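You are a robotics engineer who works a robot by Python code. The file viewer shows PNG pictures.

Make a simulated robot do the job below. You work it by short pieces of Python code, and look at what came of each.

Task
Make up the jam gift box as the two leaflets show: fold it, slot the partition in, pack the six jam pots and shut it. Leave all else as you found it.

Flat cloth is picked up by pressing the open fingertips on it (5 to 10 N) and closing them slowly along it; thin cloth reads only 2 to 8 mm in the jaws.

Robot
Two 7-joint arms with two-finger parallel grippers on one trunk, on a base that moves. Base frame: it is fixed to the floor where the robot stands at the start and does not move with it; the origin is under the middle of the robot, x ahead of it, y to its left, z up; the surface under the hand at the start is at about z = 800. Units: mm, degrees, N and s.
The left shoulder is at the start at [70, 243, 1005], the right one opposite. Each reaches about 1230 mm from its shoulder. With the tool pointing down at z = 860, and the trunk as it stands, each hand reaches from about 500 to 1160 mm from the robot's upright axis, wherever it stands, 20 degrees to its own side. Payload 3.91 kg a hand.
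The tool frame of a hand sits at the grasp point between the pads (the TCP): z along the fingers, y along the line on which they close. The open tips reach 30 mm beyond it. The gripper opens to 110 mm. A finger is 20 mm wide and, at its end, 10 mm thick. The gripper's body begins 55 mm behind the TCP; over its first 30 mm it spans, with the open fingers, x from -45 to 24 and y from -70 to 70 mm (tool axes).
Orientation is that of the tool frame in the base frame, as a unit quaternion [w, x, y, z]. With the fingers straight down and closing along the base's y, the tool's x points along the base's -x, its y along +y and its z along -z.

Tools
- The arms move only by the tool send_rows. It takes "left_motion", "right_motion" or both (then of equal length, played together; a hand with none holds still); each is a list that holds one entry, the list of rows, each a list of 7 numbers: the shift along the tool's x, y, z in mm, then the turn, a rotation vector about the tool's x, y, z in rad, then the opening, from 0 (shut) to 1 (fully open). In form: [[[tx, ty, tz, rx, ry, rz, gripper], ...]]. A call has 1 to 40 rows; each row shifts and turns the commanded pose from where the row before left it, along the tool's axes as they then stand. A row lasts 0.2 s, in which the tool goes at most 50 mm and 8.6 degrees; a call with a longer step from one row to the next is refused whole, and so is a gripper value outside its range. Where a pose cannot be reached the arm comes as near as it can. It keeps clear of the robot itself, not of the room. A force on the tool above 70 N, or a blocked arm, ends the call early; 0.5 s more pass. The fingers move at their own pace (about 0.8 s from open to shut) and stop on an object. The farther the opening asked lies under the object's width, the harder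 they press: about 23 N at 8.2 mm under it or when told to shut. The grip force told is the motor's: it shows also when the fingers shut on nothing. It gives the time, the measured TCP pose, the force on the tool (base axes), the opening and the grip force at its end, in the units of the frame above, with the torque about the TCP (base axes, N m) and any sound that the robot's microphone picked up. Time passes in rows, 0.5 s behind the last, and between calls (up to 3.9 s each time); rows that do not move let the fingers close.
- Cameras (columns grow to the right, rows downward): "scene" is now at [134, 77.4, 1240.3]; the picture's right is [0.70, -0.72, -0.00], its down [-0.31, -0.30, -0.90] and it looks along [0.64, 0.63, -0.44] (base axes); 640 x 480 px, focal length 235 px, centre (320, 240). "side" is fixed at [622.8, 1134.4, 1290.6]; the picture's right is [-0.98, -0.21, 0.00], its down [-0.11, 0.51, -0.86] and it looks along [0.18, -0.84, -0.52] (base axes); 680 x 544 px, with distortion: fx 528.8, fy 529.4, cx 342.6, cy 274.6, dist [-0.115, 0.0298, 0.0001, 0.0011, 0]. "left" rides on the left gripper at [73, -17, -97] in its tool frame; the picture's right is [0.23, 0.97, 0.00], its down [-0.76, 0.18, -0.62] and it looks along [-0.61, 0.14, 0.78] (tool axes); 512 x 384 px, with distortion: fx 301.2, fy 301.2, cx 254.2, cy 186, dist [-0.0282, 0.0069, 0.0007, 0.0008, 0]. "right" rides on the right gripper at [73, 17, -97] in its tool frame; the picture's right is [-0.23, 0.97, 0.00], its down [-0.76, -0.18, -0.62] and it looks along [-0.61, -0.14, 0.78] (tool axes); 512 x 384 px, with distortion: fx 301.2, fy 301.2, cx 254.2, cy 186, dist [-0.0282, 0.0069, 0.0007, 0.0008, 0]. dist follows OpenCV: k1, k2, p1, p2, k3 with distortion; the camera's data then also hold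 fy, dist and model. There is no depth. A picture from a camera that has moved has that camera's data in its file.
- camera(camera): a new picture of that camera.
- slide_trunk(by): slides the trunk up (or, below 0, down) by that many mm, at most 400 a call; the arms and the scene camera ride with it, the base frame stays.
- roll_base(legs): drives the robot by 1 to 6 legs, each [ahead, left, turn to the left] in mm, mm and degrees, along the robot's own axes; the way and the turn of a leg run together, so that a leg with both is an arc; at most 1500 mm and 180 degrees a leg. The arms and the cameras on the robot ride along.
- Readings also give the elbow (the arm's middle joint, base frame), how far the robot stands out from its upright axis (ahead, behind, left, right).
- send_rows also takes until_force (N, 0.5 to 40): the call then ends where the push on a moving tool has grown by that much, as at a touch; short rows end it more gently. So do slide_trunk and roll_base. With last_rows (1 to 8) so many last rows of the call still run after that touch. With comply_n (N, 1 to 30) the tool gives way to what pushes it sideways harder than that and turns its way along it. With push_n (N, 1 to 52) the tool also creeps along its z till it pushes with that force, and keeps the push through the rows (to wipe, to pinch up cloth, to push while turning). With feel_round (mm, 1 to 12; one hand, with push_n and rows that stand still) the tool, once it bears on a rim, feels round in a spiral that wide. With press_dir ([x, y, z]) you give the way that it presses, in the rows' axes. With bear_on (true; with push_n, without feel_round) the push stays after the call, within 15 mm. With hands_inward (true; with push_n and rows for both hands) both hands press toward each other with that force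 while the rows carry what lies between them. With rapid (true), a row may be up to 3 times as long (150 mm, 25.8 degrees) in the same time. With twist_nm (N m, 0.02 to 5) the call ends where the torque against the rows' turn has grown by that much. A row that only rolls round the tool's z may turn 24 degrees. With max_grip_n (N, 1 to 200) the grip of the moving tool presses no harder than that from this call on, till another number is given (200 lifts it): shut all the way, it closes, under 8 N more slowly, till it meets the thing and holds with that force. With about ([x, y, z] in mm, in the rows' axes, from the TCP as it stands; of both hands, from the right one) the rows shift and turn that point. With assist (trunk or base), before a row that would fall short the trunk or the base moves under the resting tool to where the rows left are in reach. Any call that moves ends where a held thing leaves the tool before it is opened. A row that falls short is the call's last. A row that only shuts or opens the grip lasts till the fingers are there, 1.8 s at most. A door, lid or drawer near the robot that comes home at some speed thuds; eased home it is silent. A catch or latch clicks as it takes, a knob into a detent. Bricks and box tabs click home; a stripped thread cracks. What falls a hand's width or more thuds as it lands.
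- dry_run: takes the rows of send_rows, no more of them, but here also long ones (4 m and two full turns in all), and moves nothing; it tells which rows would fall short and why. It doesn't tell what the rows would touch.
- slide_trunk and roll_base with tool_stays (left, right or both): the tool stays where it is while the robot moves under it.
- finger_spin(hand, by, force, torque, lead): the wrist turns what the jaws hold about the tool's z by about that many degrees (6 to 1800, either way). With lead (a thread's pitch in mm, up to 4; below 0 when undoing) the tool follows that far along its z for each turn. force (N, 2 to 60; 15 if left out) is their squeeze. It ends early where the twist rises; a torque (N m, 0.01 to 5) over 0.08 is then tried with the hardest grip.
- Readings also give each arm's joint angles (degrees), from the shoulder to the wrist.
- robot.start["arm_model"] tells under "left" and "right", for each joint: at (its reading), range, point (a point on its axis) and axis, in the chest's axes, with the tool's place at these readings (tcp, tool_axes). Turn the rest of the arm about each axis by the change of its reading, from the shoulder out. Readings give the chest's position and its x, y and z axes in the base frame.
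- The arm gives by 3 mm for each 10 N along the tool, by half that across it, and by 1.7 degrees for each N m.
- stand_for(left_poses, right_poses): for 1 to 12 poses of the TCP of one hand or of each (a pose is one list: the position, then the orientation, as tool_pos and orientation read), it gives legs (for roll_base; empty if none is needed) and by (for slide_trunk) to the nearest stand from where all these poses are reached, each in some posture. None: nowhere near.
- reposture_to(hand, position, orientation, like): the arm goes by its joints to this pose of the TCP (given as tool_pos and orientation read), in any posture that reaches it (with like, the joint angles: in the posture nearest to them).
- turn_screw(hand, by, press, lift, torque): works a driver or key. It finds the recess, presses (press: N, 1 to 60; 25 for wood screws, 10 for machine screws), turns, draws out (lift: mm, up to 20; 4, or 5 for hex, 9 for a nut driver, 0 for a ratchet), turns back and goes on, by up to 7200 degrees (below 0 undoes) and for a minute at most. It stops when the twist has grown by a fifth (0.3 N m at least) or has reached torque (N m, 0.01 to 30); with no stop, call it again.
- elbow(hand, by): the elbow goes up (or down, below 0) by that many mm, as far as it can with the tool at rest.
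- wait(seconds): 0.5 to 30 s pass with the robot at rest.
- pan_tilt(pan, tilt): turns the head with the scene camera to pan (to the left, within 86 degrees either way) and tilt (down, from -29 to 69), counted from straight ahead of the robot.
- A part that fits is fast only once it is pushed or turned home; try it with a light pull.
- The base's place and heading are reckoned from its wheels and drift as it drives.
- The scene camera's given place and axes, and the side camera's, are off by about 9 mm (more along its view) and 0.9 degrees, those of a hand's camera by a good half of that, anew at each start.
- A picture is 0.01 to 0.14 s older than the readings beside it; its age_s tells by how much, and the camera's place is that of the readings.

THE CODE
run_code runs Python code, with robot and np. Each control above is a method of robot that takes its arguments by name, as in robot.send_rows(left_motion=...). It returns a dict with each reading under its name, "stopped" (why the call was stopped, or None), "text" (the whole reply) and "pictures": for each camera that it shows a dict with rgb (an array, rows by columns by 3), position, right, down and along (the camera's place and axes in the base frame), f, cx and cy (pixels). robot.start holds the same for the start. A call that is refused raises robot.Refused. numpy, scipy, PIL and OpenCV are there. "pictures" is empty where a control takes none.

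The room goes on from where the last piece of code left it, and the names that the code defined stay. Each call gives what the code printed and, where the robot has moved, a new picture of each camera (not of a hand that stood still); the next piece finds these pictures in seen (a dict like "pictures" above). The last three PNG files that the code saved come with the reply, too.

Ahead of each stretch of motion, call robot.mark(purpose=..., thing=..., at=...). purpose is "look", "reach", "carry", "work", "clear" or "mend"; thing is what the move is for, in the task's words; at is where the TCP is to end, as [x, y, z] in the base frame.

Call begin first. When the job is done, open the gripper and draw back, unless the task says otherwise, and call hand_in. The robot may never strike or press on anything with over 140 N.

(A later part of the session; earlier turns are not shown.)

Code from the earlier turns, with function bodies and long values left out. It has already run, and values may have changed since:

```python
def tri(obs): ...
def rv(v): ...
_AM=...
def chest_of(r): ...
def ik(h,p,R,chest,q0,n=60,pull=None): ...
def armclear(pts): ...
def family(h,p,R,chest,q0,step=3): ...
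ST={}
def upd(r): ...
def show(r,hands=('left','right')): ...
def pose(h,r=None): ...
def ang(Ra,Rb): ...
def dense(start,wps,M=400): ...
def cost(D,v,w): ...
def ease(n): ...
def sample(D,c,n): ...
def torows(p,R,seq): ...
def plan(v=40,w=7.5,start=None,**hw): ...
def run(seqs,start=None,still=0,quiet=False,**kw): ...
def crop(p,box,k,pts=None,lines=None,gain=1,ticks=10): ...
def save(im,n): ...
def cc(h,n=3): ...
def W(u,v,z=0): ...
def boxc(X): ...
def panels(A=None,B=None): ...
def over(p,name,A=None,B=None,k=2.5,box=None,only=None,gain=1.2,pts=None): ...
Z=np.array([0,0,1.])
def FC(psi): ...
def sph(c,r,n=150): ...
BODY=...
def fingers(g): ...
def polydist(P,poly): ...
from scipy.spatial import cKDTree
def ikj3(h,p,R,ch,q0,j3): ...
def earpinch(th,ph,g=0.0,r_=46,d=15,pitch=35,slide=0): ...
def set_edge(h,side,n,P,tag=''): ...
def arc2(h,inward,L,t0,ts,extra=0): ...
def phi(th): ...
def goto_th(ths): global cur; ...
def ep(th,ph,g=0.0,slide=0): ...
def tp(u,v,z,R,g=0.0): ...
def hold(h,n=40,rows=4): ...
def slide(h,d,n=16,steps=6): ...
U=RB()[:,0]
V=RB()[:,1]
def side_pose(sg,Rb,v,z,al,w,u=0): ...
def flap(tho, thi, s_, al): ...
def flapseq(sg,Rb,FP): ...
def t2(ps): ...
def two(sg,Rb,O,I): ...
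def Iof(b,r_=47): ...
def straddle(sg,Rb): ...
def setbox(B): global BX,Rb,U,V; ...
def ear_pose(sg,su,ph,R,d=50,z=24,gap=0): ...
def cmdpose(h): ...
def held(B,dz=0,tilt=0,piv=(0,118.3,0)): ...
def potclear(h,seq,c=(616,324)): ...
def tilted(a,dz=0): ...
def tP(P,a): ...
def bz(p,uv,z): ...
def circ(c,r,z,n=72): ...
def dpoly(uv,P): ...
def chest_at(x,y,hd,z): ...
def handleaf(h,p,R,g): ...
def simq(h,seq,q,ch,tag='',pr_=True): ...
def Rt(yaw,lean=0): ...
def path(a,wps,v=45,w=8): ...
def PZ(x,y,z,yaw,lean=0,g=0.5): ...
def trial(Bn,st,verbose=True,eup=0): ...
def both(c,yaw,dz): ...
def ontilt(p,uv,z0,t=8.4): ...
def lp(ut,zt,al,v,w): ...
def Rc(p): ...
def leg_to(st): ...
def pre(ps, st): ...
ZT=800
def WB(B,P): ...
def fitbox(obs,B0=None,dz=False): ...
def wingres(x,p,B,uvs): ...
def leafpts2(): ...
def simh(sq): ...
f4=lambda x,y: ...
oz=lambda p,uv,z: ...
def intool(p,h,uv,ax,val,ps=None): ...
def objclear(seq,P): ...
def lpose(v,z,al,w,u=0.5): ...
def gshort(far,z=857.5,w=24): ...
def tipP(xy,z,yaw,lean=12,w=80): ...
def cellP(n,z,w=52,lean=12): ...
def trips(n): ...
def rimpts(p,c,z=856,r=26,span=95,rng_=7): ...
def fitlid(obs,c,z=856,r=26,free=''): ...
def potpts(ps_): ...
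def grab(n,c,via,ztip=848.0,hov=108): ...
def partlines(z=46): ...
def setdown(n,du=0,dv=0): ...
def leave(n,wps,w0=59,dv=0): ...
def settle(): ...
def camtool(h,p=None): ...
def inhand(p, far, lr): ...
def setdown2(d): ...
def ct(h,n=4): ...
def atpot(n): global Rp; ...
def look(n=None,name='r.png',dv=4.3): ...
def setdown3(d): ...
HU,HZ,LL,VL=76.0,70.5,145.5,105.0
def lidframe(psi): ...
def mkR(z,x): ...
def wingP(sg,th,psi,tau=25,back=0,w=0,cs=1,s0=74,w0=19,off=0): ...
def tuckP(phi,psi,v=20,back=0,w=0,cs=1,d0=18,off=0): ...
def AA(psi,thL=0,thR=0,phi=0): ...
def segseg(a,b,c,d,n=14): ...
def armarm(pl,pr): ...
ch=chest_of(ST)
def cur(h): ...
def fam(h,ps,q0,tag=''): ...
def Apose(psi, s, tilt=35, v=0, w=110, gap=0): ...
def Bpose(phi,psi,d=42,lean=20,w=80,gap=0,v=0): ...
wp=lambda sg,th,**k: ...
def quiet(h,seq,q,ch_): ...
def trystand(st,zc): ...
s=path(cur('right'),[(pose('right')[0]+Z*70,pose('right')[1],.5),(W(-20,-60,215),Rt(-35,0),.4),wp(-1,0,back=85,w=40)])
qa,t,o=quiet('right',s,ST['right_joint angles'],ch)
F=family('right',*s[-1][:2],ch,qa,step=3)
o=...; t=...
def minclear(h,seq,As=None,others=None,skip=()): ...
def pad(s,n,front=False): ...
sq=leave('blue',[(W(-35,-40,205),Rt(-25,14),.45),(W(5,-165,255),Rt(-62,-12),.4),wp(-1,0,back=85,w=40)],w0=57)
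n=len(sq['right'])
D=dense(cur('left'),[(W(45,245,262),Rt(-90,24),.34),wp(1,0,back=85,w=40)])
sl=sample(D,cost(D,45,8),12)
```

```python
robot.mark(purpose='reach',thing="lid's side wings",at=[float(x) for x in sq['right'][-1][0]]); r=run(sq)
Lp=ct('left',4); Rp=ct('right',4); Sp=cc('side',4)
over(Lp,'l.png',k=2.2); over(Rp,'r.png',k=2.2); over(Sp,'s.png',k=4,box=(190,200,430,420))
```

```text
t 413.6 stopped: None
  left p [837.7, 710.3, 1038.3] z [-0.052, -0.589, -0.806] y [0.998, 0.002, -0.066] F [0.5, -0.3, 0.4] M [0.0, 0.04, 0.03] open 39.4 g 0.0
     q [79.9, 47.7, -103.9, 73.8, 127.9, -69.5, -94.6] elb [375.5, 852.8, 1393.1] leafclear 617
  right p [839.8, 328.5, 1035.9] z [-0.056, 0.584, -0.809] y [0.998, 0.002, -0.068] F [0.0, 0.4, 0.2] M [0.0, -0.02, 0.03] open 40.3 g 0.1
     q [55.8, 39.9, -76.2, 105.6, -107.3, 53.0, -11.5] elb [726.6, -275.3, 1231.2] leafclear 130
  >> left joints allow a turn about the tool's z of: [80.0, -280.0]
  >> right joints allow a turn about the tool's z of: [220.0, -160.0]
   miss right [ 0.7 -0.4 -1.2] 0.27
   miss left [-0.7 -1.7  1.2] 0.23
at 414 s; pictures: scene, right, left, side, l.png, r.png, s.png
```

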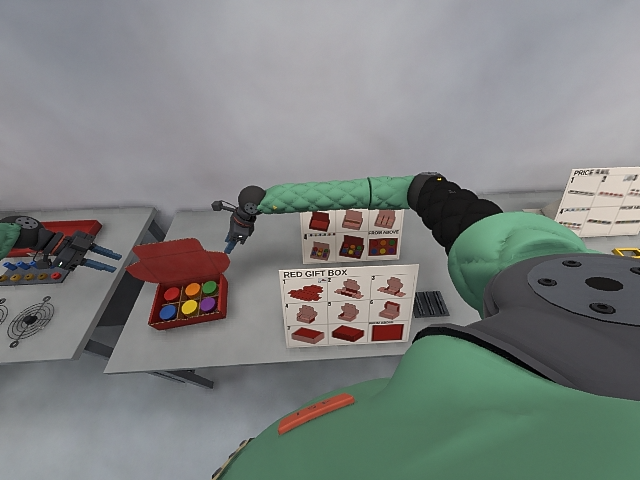

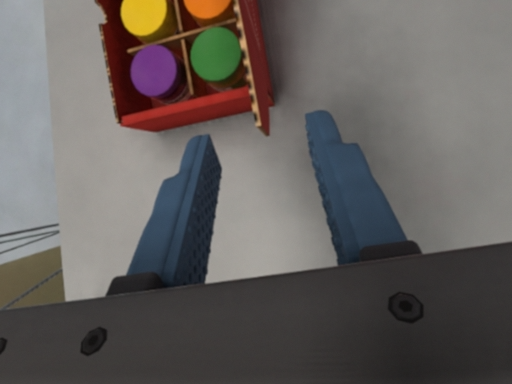

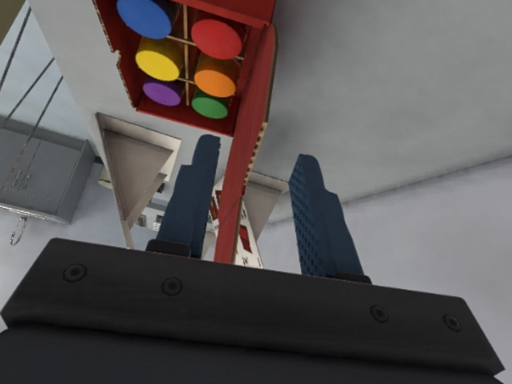

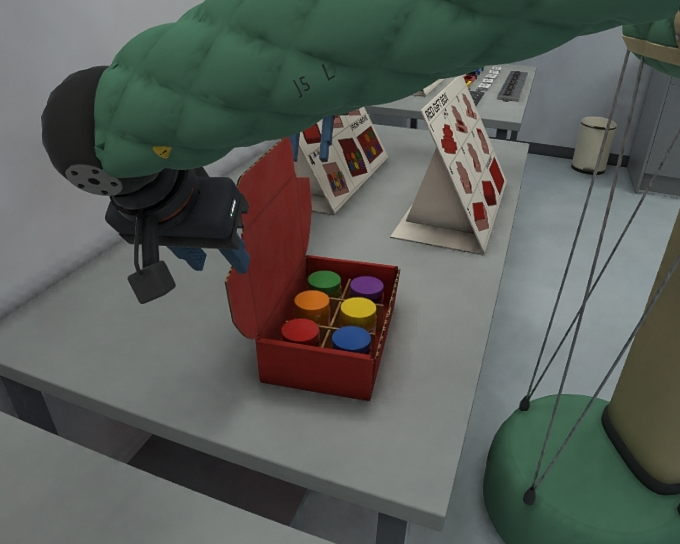

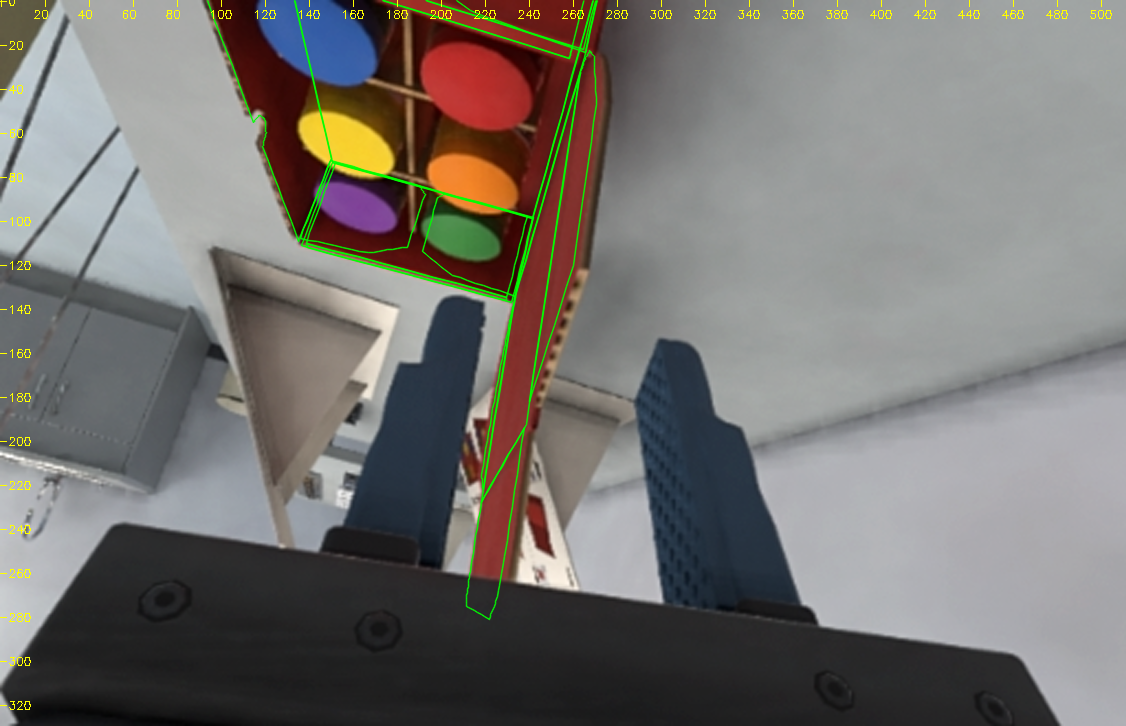

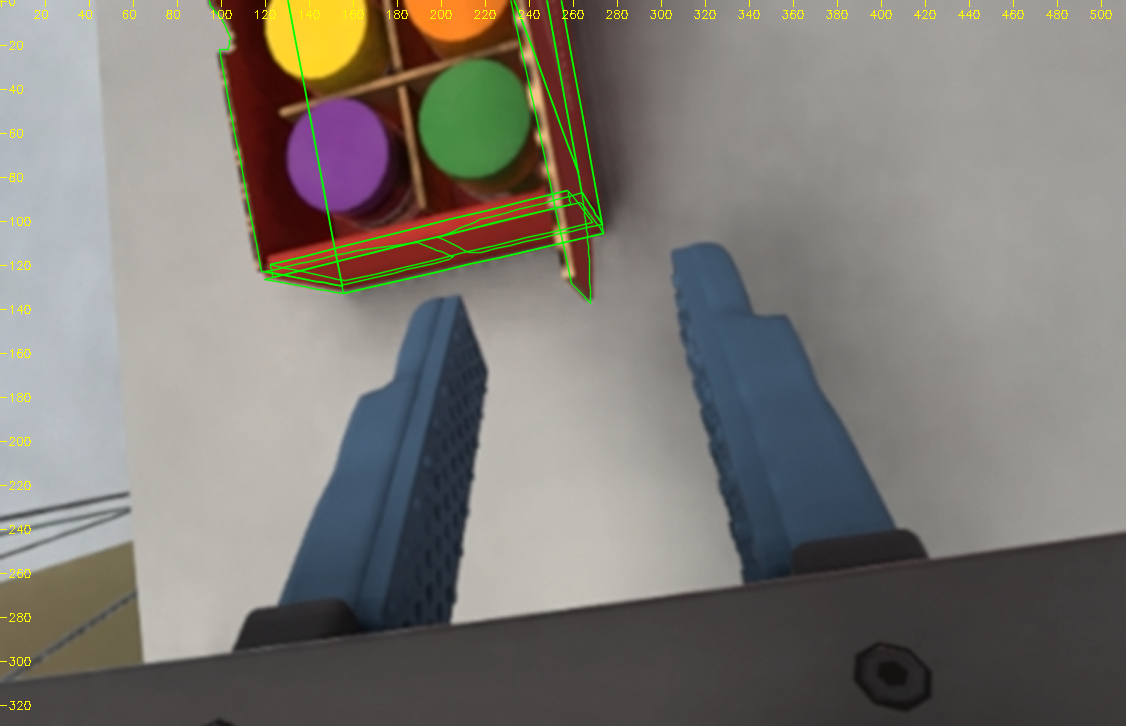

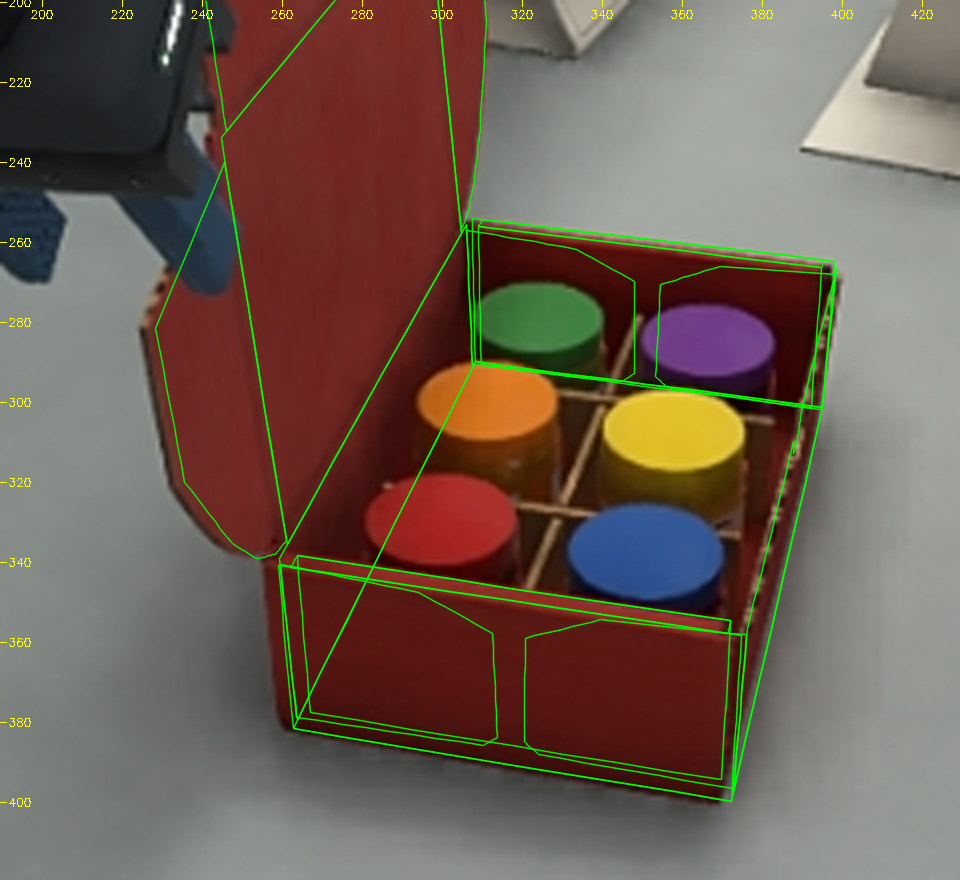

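```python
save(crop(Lp,(170,0,320,220),5,gain=1.5,ticks=10),'l.png'); save(crop(Rp,(90,0,300,150),5,gain=1.4,ticks=10),'r.png'); save(crop(Sp,(210,120,410,410),3.6,gain=1.6,ticks=10),'s.png')
P=panels(); print({k:np.round([boxc(x) for x in P[k]],1).tolist() for k in('wingL','lid','topL')})
```

```text
{'wingL': [[75.8, 104.9, 72.0], [75.9, 115.0, 74.0], [76.5, 128.0, 82.0], [77.7, 143.0, 98.9], [80.3, 165.1, 136.8], [83.9, 165.1, 187.7], [85.3, 104.9, 207.7]], 'lid': [[75.7, -104.9, 70.5], [75.7, 104.9, 70.5], [85.8, 104.9, 215.6], [85.8, -104.9, 215.6]], 'topL': [[-70.2, 116.8, 71.2], [70.2, 116.8, 71.2], [70.2, 110.8, 71.2], [-70.2, 110.8, 71.2]]}
at 414 s; pictures: l.png, r.png, s.png
```

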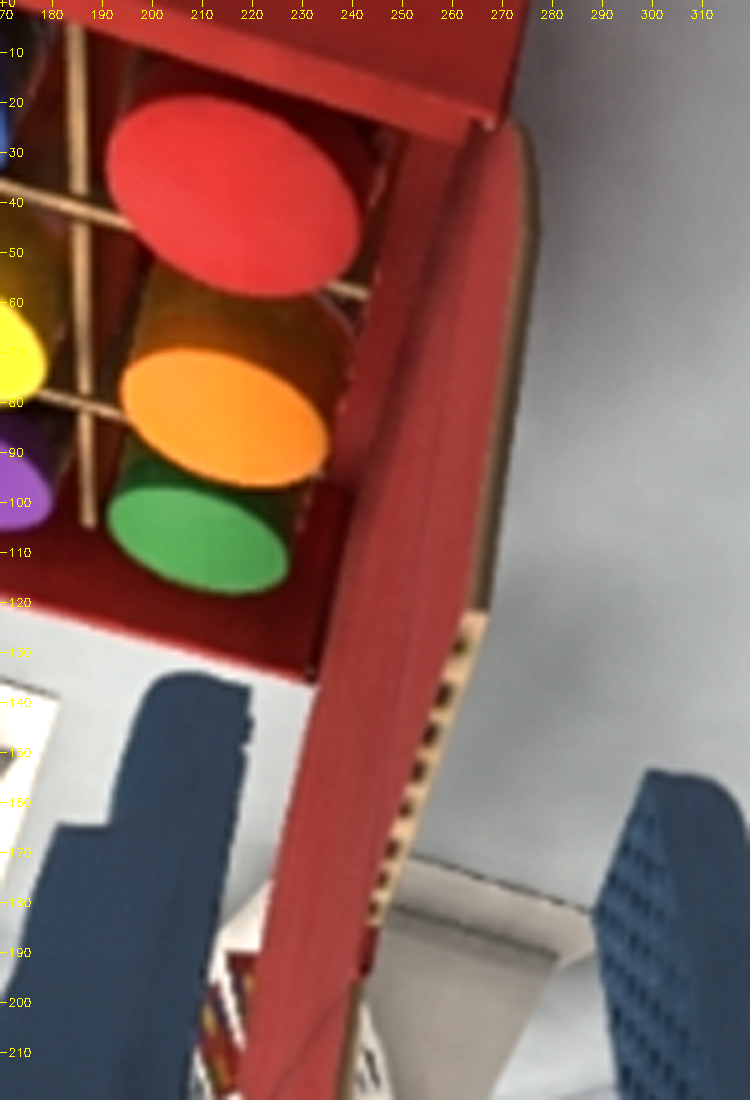

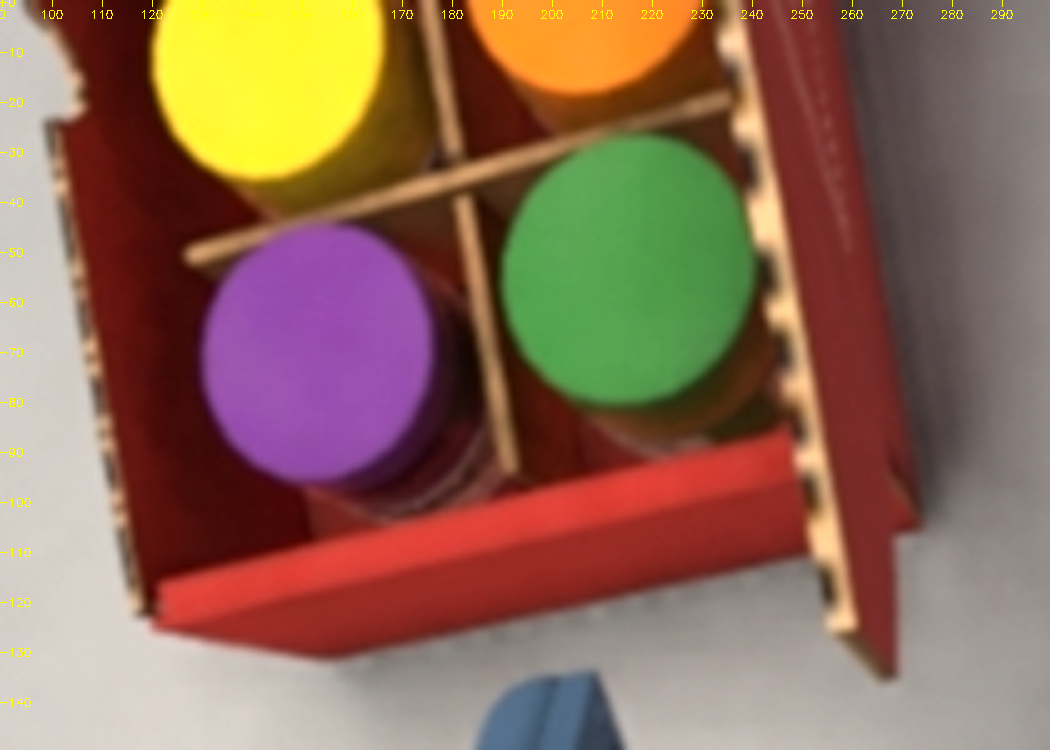

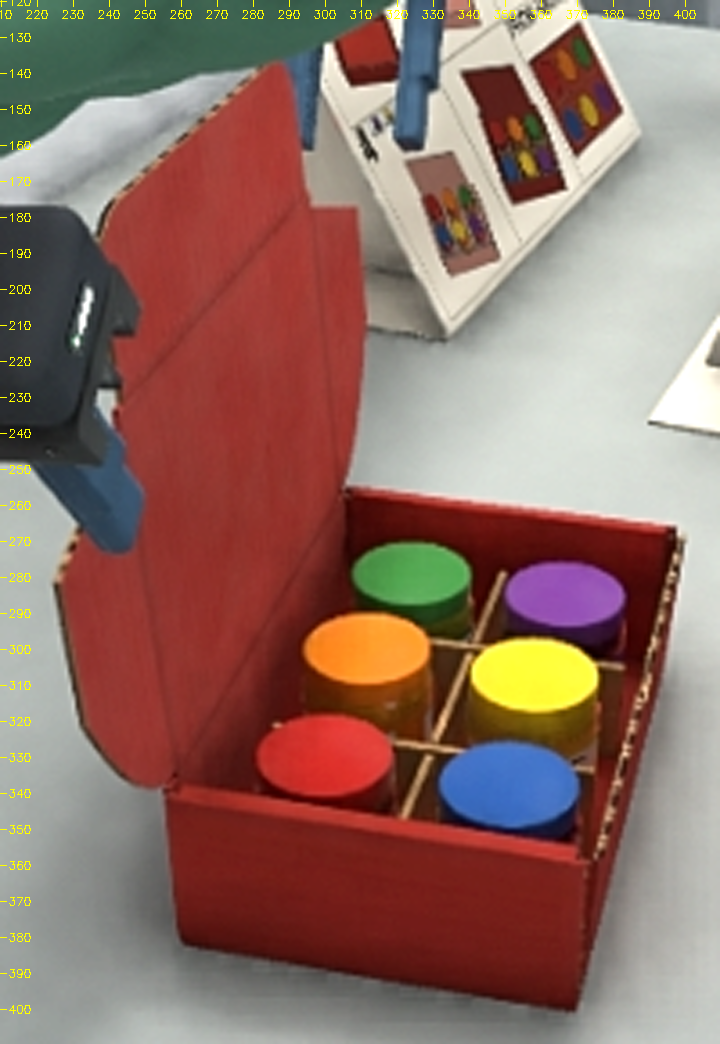

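```python
print('L')
for nm,uv,z in [('wallL top inner back',(261.5,28),72.7),('wallL top outer back',(263.5,22.8),72.7),('wallL inner mid',(200,9),72.7),('wingL corner',(264.7,122),187.7),('wingL root',(244,185),207.7),('wingL low corner',(275,45),136.8),('wallR top back',(232,136.5),72.7)]: print('  ',nm,bz(Lp,uv,z))
print('R')
for nm,uv,z in [('wallR top inner front',(121,115.3),72.7),('wallR top outer front',(122.5,124),72.7),('wallR inner',(246,85.5),72.7),('wallR outer',(248,94.5),72.7),('wingR corner',(257.8,126),187.7),('wingR low corner',(267,135.5),136.8),('bottom front',(156,131.5),0),('bottom back',(273.5,105),0),('notch',(100.5,23.5),70.5),('front top R',(117.5,122.5),70.5)]: print('  ',nm,bz(Rp,uv,z))
for nm,obs in [('wingL corner',[(Lp,(264.7,122)),(Sp,(225.3,281))]),('wingL root',[(Lp,(244,185)),(Sp,(242.5,240))]),('wingR corner',[(Rp,(257.8,126)),(Sp,(308.5,177.5))]),('lid corner L',[(Lp,(242.5,194)),(Sp,(242,233.5))])]:
    X,res=tri(obs); print(nm,boxc(X),res)
```

```text
L
   wallL top inner back [ 73.2 111.3  72.7]
   wallL top outer back [ 73.7 117.3  72.7]
   wallL inner mid [ 20.2 111.1  72.7]
   wingL corner [ 86.6 164.4 187.7]
   wingL root [ 88.9 100.3 207.7]
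   wingL low corner [ 82.5 167.5 136.8]
   wallR top back [  74.  -112.6   72.7]
R
   wallR top inner front [ -69.8 -106.5   72.7]
   wallR top outer front [ -70.  -115.2   72.7]
   wallR inner [  60.1 -108.4   72.7]
   wallR outer [  60.4 -116.7   72.7]
   wingR corner [  83.3 -163.8  187.7]
   wingR low corner [  79.9 -163.7  136.8]
   bottom front [ -74.6 -114.7    0. ]
   bottom back [  73.9 -115.8    0. ]
   notch [-74.5 -11.8  70.5]
   front top R [ -76.7 -111.9   70.5]
wingL corner [ 86.3 167.4 189.4] [array([-0. ,  0.1]), array([0. , 0.1])]
wingL root [ 87.9 108.7 209.8] [array([-0.2, -0.6]), array([-0.2, -0.3])]
wingR corner [  83.3 -163.4  185.7] [array([ 0.5, -0.3]), array([ 0.2, -0. ])]
lid corner L [ 88.8 105.9 216.3] [array([0., 0.]), array([0., 0.])]
at 414 s; pictures: none, as the robot has not moved
```

```python
setbox((752.1,522.2,-0.5))
robot.mark(purpose='reach',thing="lid's side wings",at=[float(x) for x in wp(-1,0)[0]])
r=upd(robot.elbow(hand='right',by=220)); show(r); ch=chest_of(ST)
sq=plan(v=30,left=[wp(1,0,back=50,w=30),wp(1,0,w=16)],right=[wp(-1,0,back=50,w=30),wp(-1,0,w=16)])
sq['left']+=[wp(1,0,w=0)]*2; sq['right']+=[wp(-1,0,w=0)]*2
simh(sq); minclear('left',sq['left'],skip=('wingL',)); minclear('right',sq['right'],skip=('wingR',))
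```

```text
t 416.0 stopped: None
  left p [840.1, 710.5, 1041.8] z [-0.049, -0.589, -0.806] y [0.998, 0.003, -0.063] F [0.7, -0.1, 1.2] M [0.1, 0.02, -0.04] open 39.4 g 0.0
     q [80.2, 47.6, -104.3, 73.8, 128.2, -69.2, -94.7] elb [376.1, 851.5, 1394.2] leafclear 617
  right p [841.3, 330.1, 1039.5] z [-0.055, 0.586, -0.809] y [0.998, 0.002, -0.066] F [1.3, 1.6, 2.1] M [-0.14, 0.07, 0.07] open 40.3 g 0.0
     q [91.7, 35.0, -123.1, 105.6, -92.2, 22.4, -3.2] elb [805.1, -216.6, 1466.8] leafclear 166
 left            n=5 q [75, 44, -105, 72, 128, -64, -96] elb [409, 831, 1355] arm 567 hand 480 lim 36 err 0.0
 right            n=5 q [85, 27, -123, 97, -96, 19, 1] elb [825, -141, 1410] arm 138 hand 140 lim 24 err 0.0
  left: body (24.2, 'wingL', 2) fing (9.5, 'lid', 3) table 137 hands 290
  right: body (24.2, 'wingR', 2) fing (9.5, 'lid', 3) table 137 hands 288
at 416 s; pictures: scene, right, left, side
```

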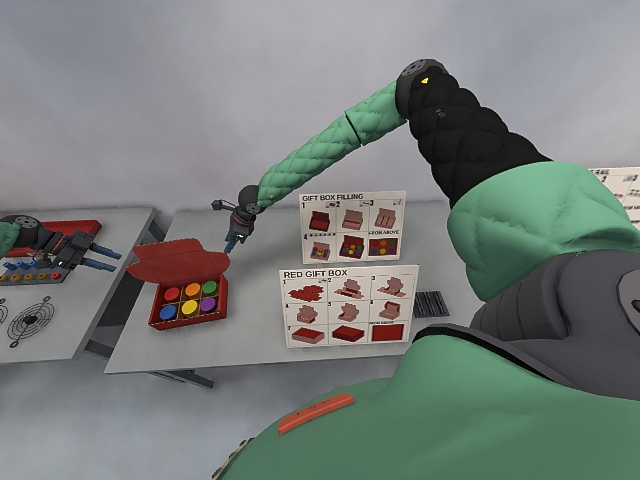

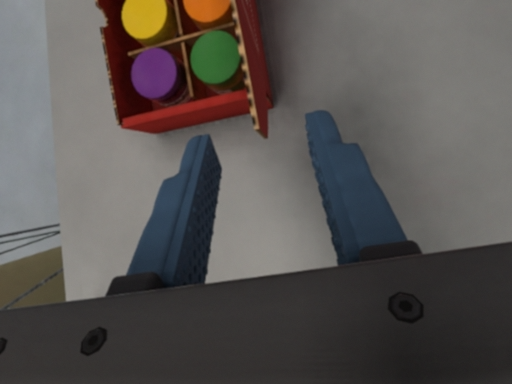

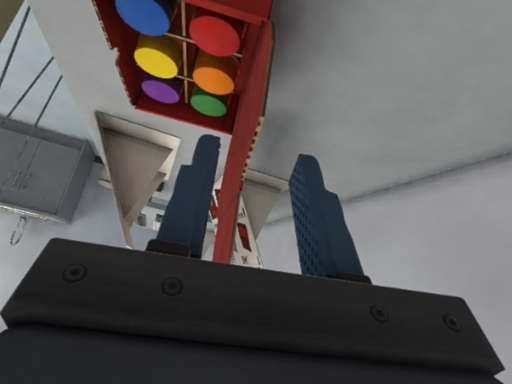

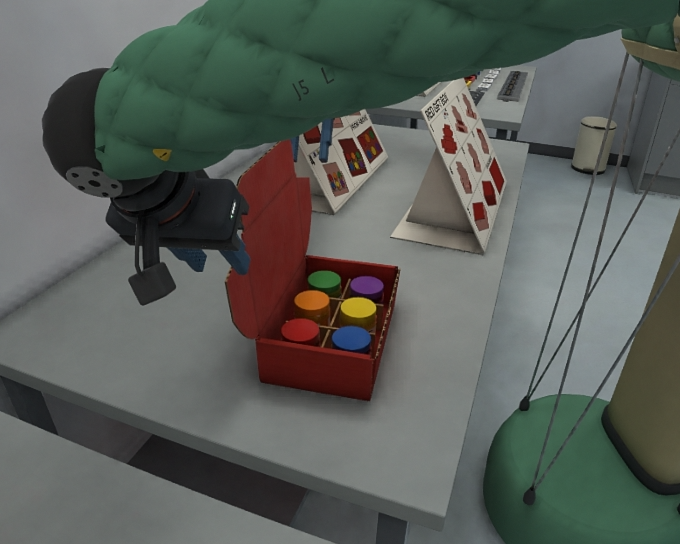

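```python
r=run(sq)
for h,sg in(('left',1),('right',-1)):
    p_,R_=pose(h); print(h,'tip',boxc(p_+30*R_[:,2]),'want',boxc(wp(sg,0)[0]+30*wp(sg,0)[1][:,2]))
Lp=ct('left',3); Rp=ct('right',3)
over(Lp,'l.png',k=2); over(Rp,'r.png',k=2)
```

```text
t 418.1 stopped: None
  left p [834.9, 663.2, 966.2] z [-0.068, -0.586, -0.808] y [0.997, -0.012, -0.075] F [0.5, -1.3, 1.6] M [-0.15, -0.09, -0.02] open 2.6 g 22.1
     q [75.1, 44.3, -104.5, 73.1, 126.5, -64.6, -94.9] elb [394.4, 835.8, 1358.8] leafclear 566
  right p [832.6, 379.0, 966.1] z [-0.052, 0.587, -0.808] y [0.997, -0.01, -0.071] F [1.1, -1.2, 0.2] M [-0.53, 0.05, 0.02] open 2.6 g 22.9
     q [85.0, 28.4, -122.5, 98.3, -98.2, 20.1, 2.2] elb [817.8, -153.2, 1413.9] leafclear 135
  >> left joints allow a turn about the tool's z of: [80.0, -280.0]
  >> right joints allow a turn about the tool's z of: [180.0, -170.0]
   miss left [-1.3  0.1 -2.3] 0.37
   miss right [-1.1 -0.8 -2.4] 0.13
left tip [ 79.7 124.1 142. ] want [ 81.2 124.  144.3]
right tip [  80.  -124.9  141.9] want [  81.2 -124.   144.3]
at 418 s; pictures: scene, right, left, side, l.png, r.png
```

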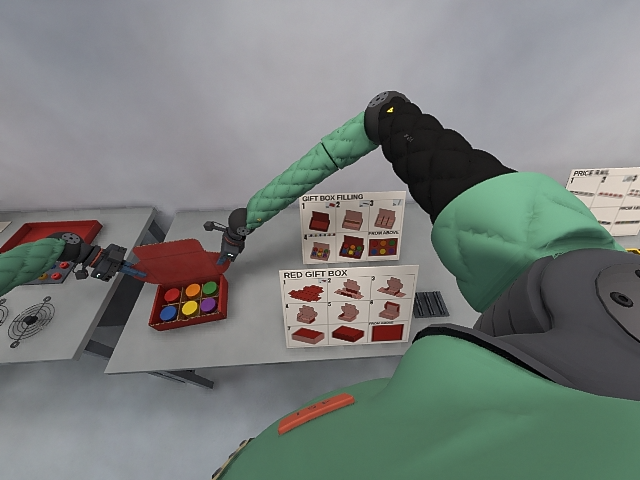

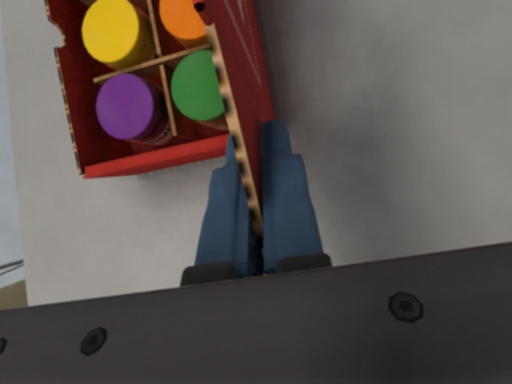

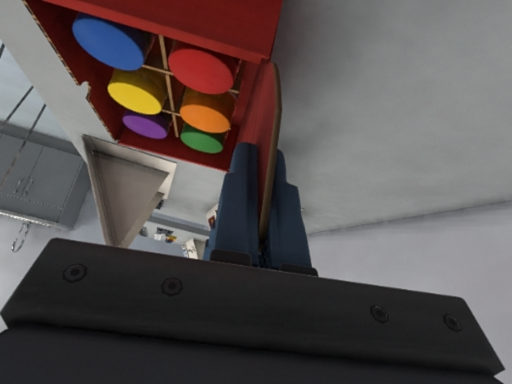

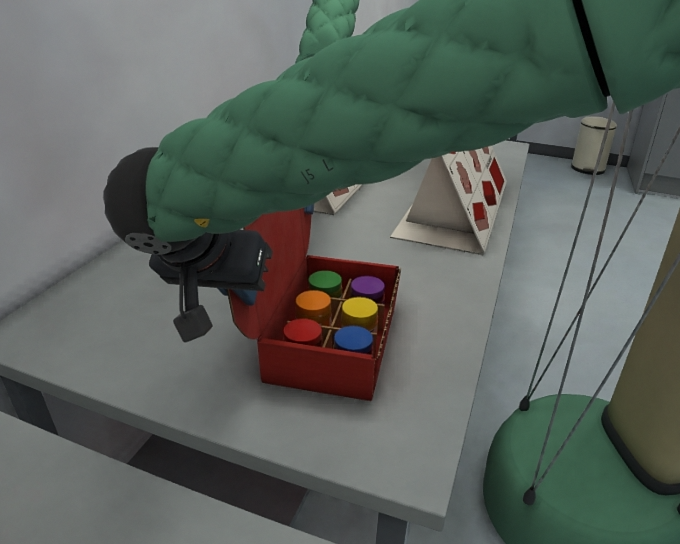

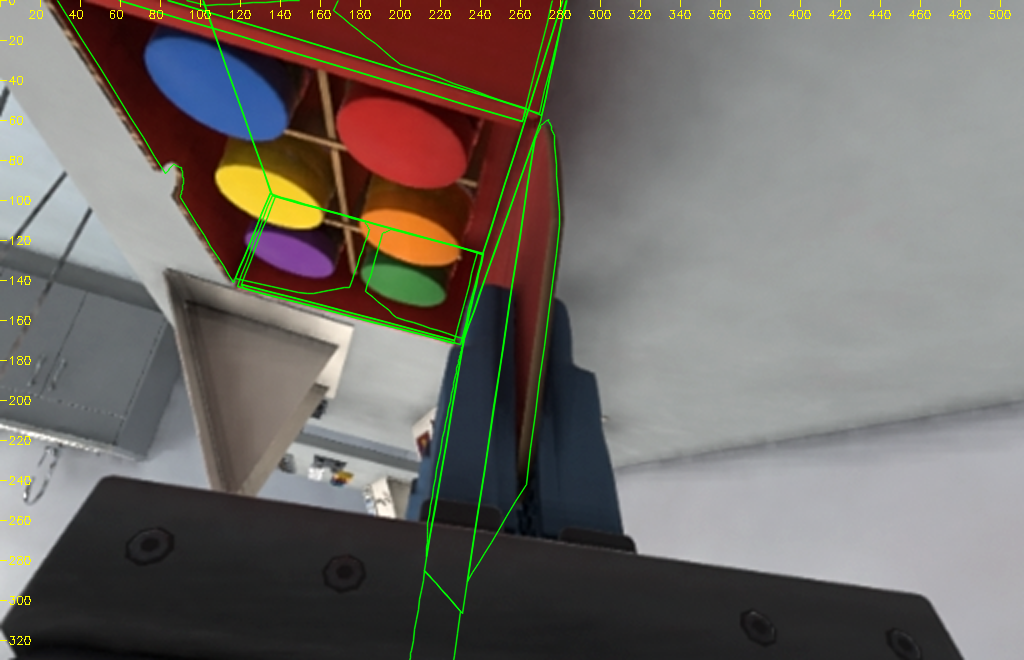

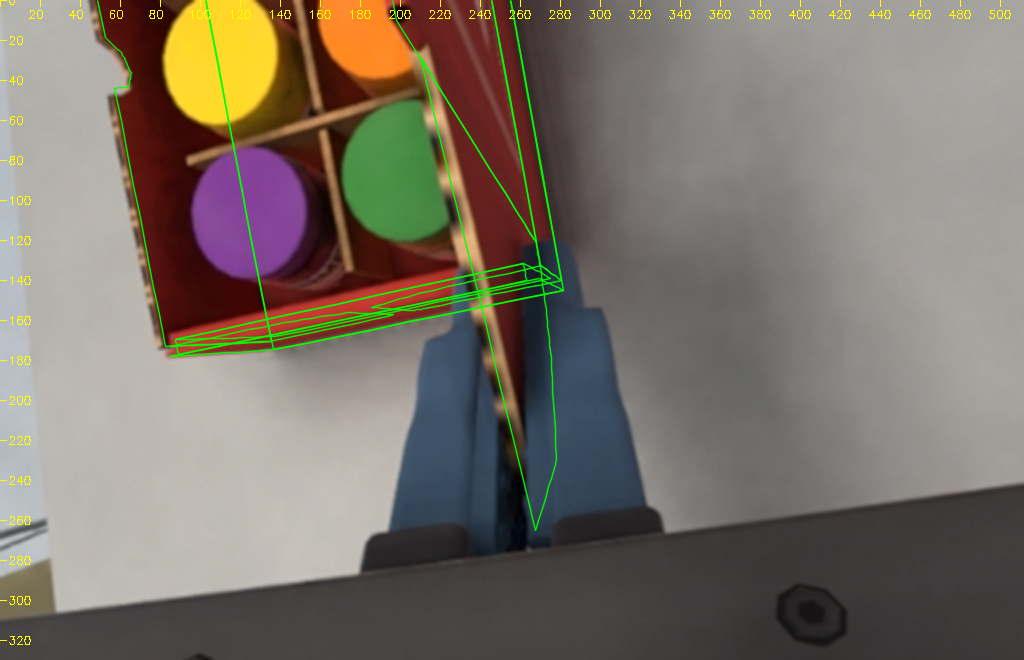

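```python
G0={h:pose(h) for h in('left','right')}
H_,es_,n_=lidframe(94)
def wfold(h,th,w=0,back=0,off=0):
    sg=1 if h=='left' else -1; c_=H_+sg*VL*V-1.4*U; Q=rv(es_*sg*np.radians(th)); p,R=G0[h]; R2=Q@R
    return (c_+Q@(p-c_)-back*R2[:,2]+off*(Q@n_),R2,w/110)
print(wfold('left',90)[0]-wp(1,90)[0],ang(wfold('left',90)[1],wp(1,90)[1]),wfold('right',90)[0]-wp(-1,90)[0])
th=70*ease(14); print(np.round(np.diff(np.r_[0,th]),1))
sq={h:[wfold(h,t) for t in th] for h in G0}; simh(sq)
robot.mark(purpose='work',thing="fold the lid's side wings",at=[float(x) for x in wfold('right',90)[0]])
r=run(sq)
for h in G0: print(h,ST[h+'_ft_force'],ST[h+'_moment'])
Sp=cc('side',2); over(Sp,'s.png',A=AA(94,70,70),k=3,box=(170,130,430,420))
```

```text
[-1.6  0.3 -2.3] 0.37410326503939406 [-2.4 -0.4 -2.3]
[1.6 3.2 4.8 6.4 6.4 6.4 6.4 6.4 6.4 6.4 6.4 4.8 3.2 1.6]
 left            n=14 q [90, 50, -129, 99, 65, -20, 29] elb [370, 866, 1449] arm 453 hand 414 lim 14 err 0.0
 right            n=14 q [65, 24, -99, 104, -151, 76, 92] elb [782, -114, 1247] arm 65 hand 104 lim 13 err 0.0
t 421.3 stopped: None
  left p [800.2, 640.6, 967.2] z [0.491, -0.212, -0.845] y [0.357, 0.934, -0.026] F [1.2, 1.0, -0.1] M [0.1, -0.1, -0.09] open 2.6 g 23.2
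     q [82.9, 52.7, -118.9, 100.0, 64.2, -25.7, 24.2] elb [332.5, 870.2, 1416.3] leafclear 450
  right p [795.7, 404.2, 969.0] z [0.499, 0.201, -0.843] y [0.334, -0.942, -0.026] F [0.7, 1.9, 2.4] M [-0.04, -0.02, 0.13] open 2.6 g 23.4
     q [64.8, 24.0, -99.0, 104.7, -151.7, 75.6, 92.5] elb [772.6, -120.1, 1254.5] leafclear 68
  >> left joints allow a turn about the tool's z of: [220.0, -160.0]
  >> right joints allow a turn about the tool's z of: [100.0, -300.0]
   miss left [ 0.1  1.  -1.4] 0.38
   miss right [-1.7  0.7  0.4] 0.38
left [1.2, 1.0, -0.1] [0.1, -0.1, -0.09]
right [0.7, 1.9, 2.4] [-0.04, -0.02, 0.13]
at 421 s; pictures: scene, right, left, side, s.png
```

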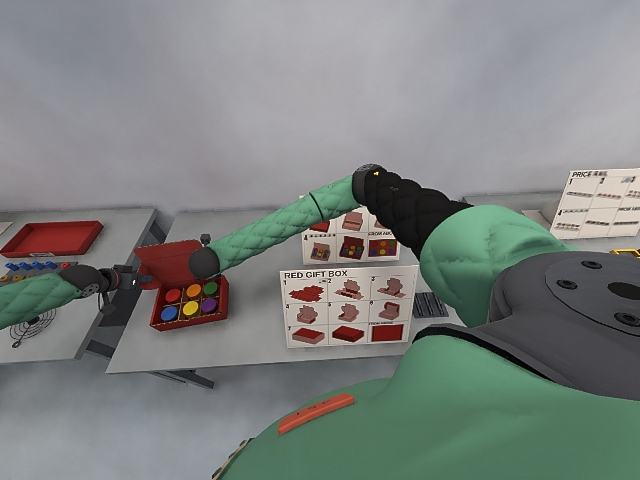

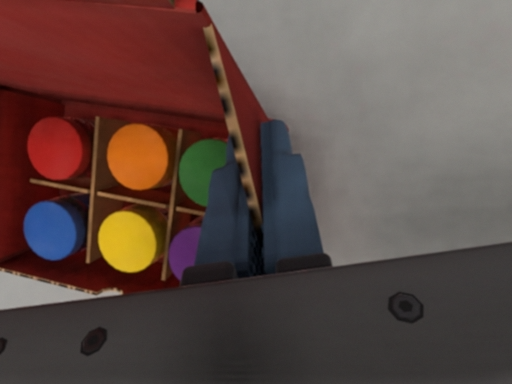

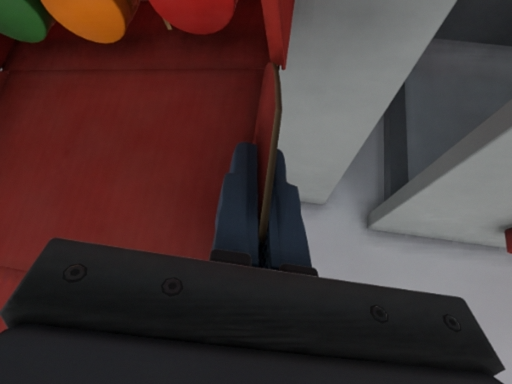

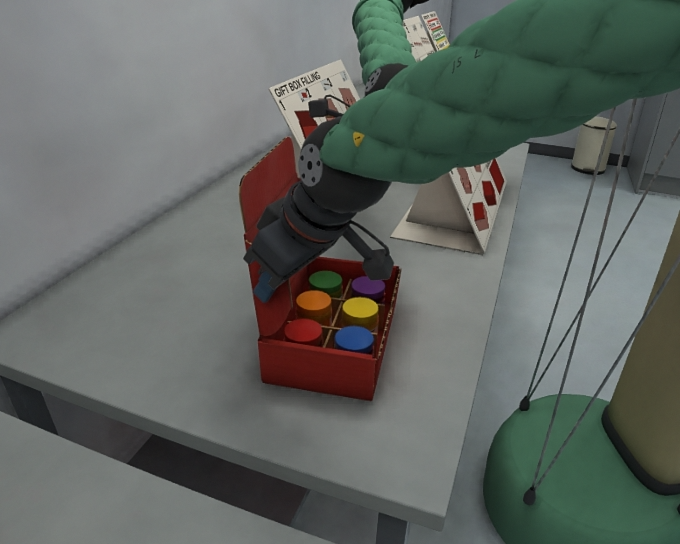

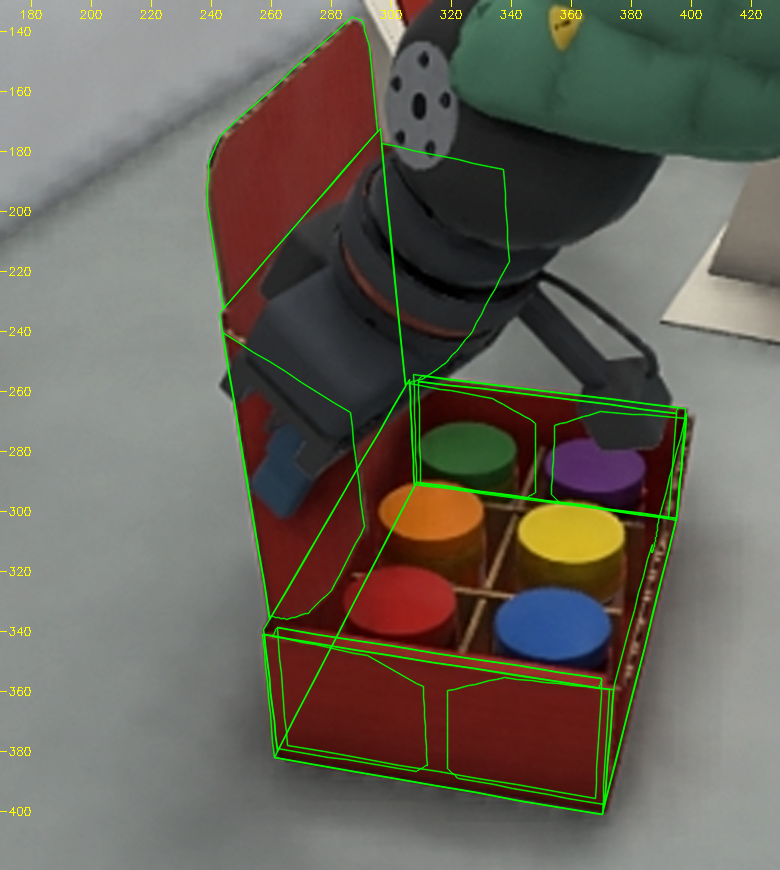

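```python
ch=chest_of(ST)
thL=[73,79,86,93,100,107,113,116,114,108,101,94,88,83,80,78,77,77]
thR=[72,76,80,84,87,90,92,94,98,104,110,114,116,112,104,96,87,79]; thR+=[77]; thL+=[77]
sq={'left':[wfold('left',t) for t in thL],'right':[wfold('right',t) for t in thR]}; simh(sq)
As=[AA(94,a,b) for a,b in zip(thL,thR)]
minclear('left',sq['left'],As,sq['right'],skip=('wingL',)); minclear('right',sq['right'],As,sq['left'],skip=('wingR',))
_,ol=simq('left',sq['left'],ST['left_joint angles'],ch,pr_=False); _,o_r=simq('right',sq['right'],ST['right_joint angles'],ch,pr_=False)
print([round(armarm(a,b)) for a,b in zip(ol,o_r)], [round(armclear(b)) for b in o_r])
rows={h:torows(*wfold(h,70)[:2],sq[h]) for h in sq}
print(robot.dry_run(left_motion=[rows['left']],right_motion=[rows['right']])['text'][:600])
```

```text
left            n=19 q [79, 53, -115, 100, 55, -30, 37] elb [335, 874, 1397] arm 339 hand 342 lim 30 err 0.0
 right            n=19 q [64, 22, -98, 102, -151, 80, 97] elb [775, -98, 1243] arm 65 hand 155 lim 11 err 0.0
  left: body (14.8, 'tuck', 7) fing (5.2, 'lid', 7) table 138 hands 27
  right: body (15.2, 'tuck', 12) fing (6.0, 'lid', 12) table 138 hands 27
[301, 276, 248, 220, 194, 169, 149, 137, 131, 130, 133, 142, 152, 174, 202, 227, 253, 274, 279] [66, 66, 67, 67, 67, 67, 67, 67, 67, 67, 66, 65, 65, 65, 67, 67, 67, 66, 66]
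every row is in reach
at 421 s; pictures: scene, side
```

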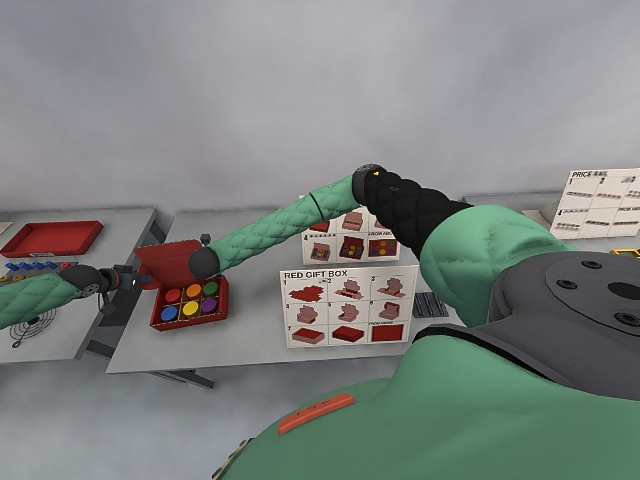

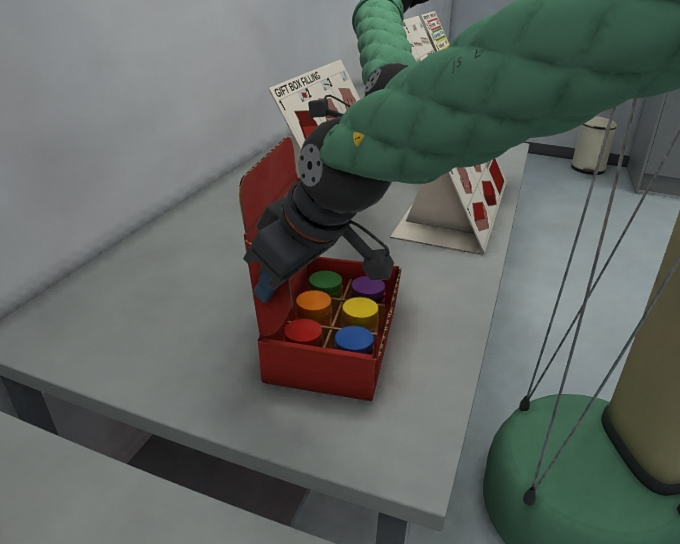

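```python
sq['left'][-1]=wfold('left',77,w=26); sq['right'][-1]=wfold('right',77,w=26)
for h in sq: sq[h].append(sq[h][-1])
robot.mark(purpose='work',thing="fold the lid's side wings",at=[float(x) for x in sq['right'][-1][0]])
r=run(sq,start={h:wfold(h,70)[:2] for h in sq})
Lp=ct('left',3); Rp=ct('right',3)
over(Lp,'l.png',A=AA(94,77,77),k=2.2,gain=1.6); over(Rp,'r.png',A=AA(94,77,77),k=2.2,gain=1.4)
```

```text
Traceback (most recent call last):
  File "code182", line 4, in <module>
    r=run(sq,start={h:wfold(h,70)[:2] for h in sq})
  File "code11", line 53, in run
    r=upd(robot.send_rows(**{h+'_motion':[rw[i:i+40]] for h,rw in rows.items()},**kw)); LOG.append(dict(ST))
          ~~~~~~~~~~~~~~~^^^^^^^^^^^^^^^^^^^^^^^^^^^^^^^^^^^^^^^^^^^^^^^^^^^^^^^^^^^^
Refused: row 17 steps farther than a row can; nothing moved
at 421 s; pictures: scene, side
```

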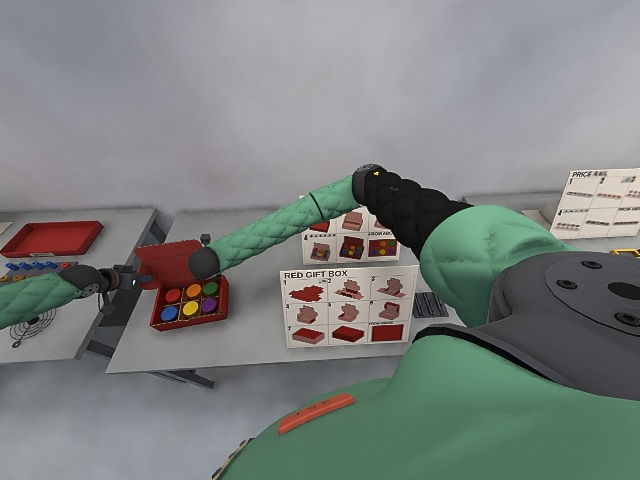

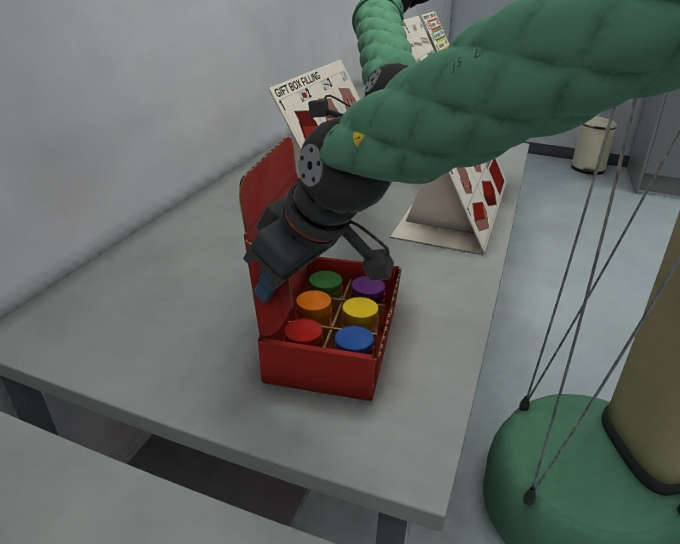

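```python
thL=[73,79,86,93,100,107,113,116,116,110,103,96,90,85,82,80,78,77,77,77,77]
thR=[72,76,80,84,87,90,92,93,95,101,107,113,116,116,110,102,94,86,80,77,77]
ws=[0]*19+[26,26]
sq={'left':[wfold('left',t,w) for t,w in zip(thL,ws)],'right':[wfold('right',t,w) for t,w in zip(thR,ws)]}
As=[AA(94,a,b) for a,b in zip(thL,thR)]; minclear('left',sq['left'],As,sq['right'],skip=('wingL',))
r=run(sq,start={h:wfold(h,70)[:2] for h in sq})
Lp=ct('left',3); Rp=ct('right',3)
over(Lp,'l.png',A=AA(94,77,77),k=2.2,gain=1.6); over(Rp,'r.png',A=AA(94,77,77),k=2.2,gain=1.4)
```

```text
left: body (14.8, 'tuck', 7) fing (5.2, 'lid', 7) table 137 hands 29
t 426.5 stopped: None
  left p [798.5, 636.1, 967.5] z [0.512, -0.138, -0.848] y [0.232, 0.972, -0.018] F [1.0, 0.2, 0.0] M [-0.03, -0.02, 0.0] open 25.6 g 0.0
     q [79.7, 53.4, -114.3, 102.0, 53.5, -31.1, 38.5] elb [320.1, 876.4, 1395.7] leafclear 431
  right p [794.0, 407.7, 968.2] z [0.516, 0.131, -0.847] y [0.216, -0.976, -0.019] F [-0.6, 0.5, 0.0] M [-0.02, -0.02, 0.01] open 25.3 g 0.2
     q [72.1, 20.6, -107.5, 103.6, -146.7, 76.5, 104.8] elb [797.7, -79.3, 1303.0] leafclear 89
  >> left joints allow a turn about the tool's z of: [240.0, -150.0]
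  >> right joints allow a turn about the tool's z of: [90.0, -310.0]
   miss left [-0.3  0.8 -1.2] 0.27
   miss right [-2.1 -0.2 -0.5] 0.15
at 427 s; pictures: scene, right, left, side, l.png, r.png
```

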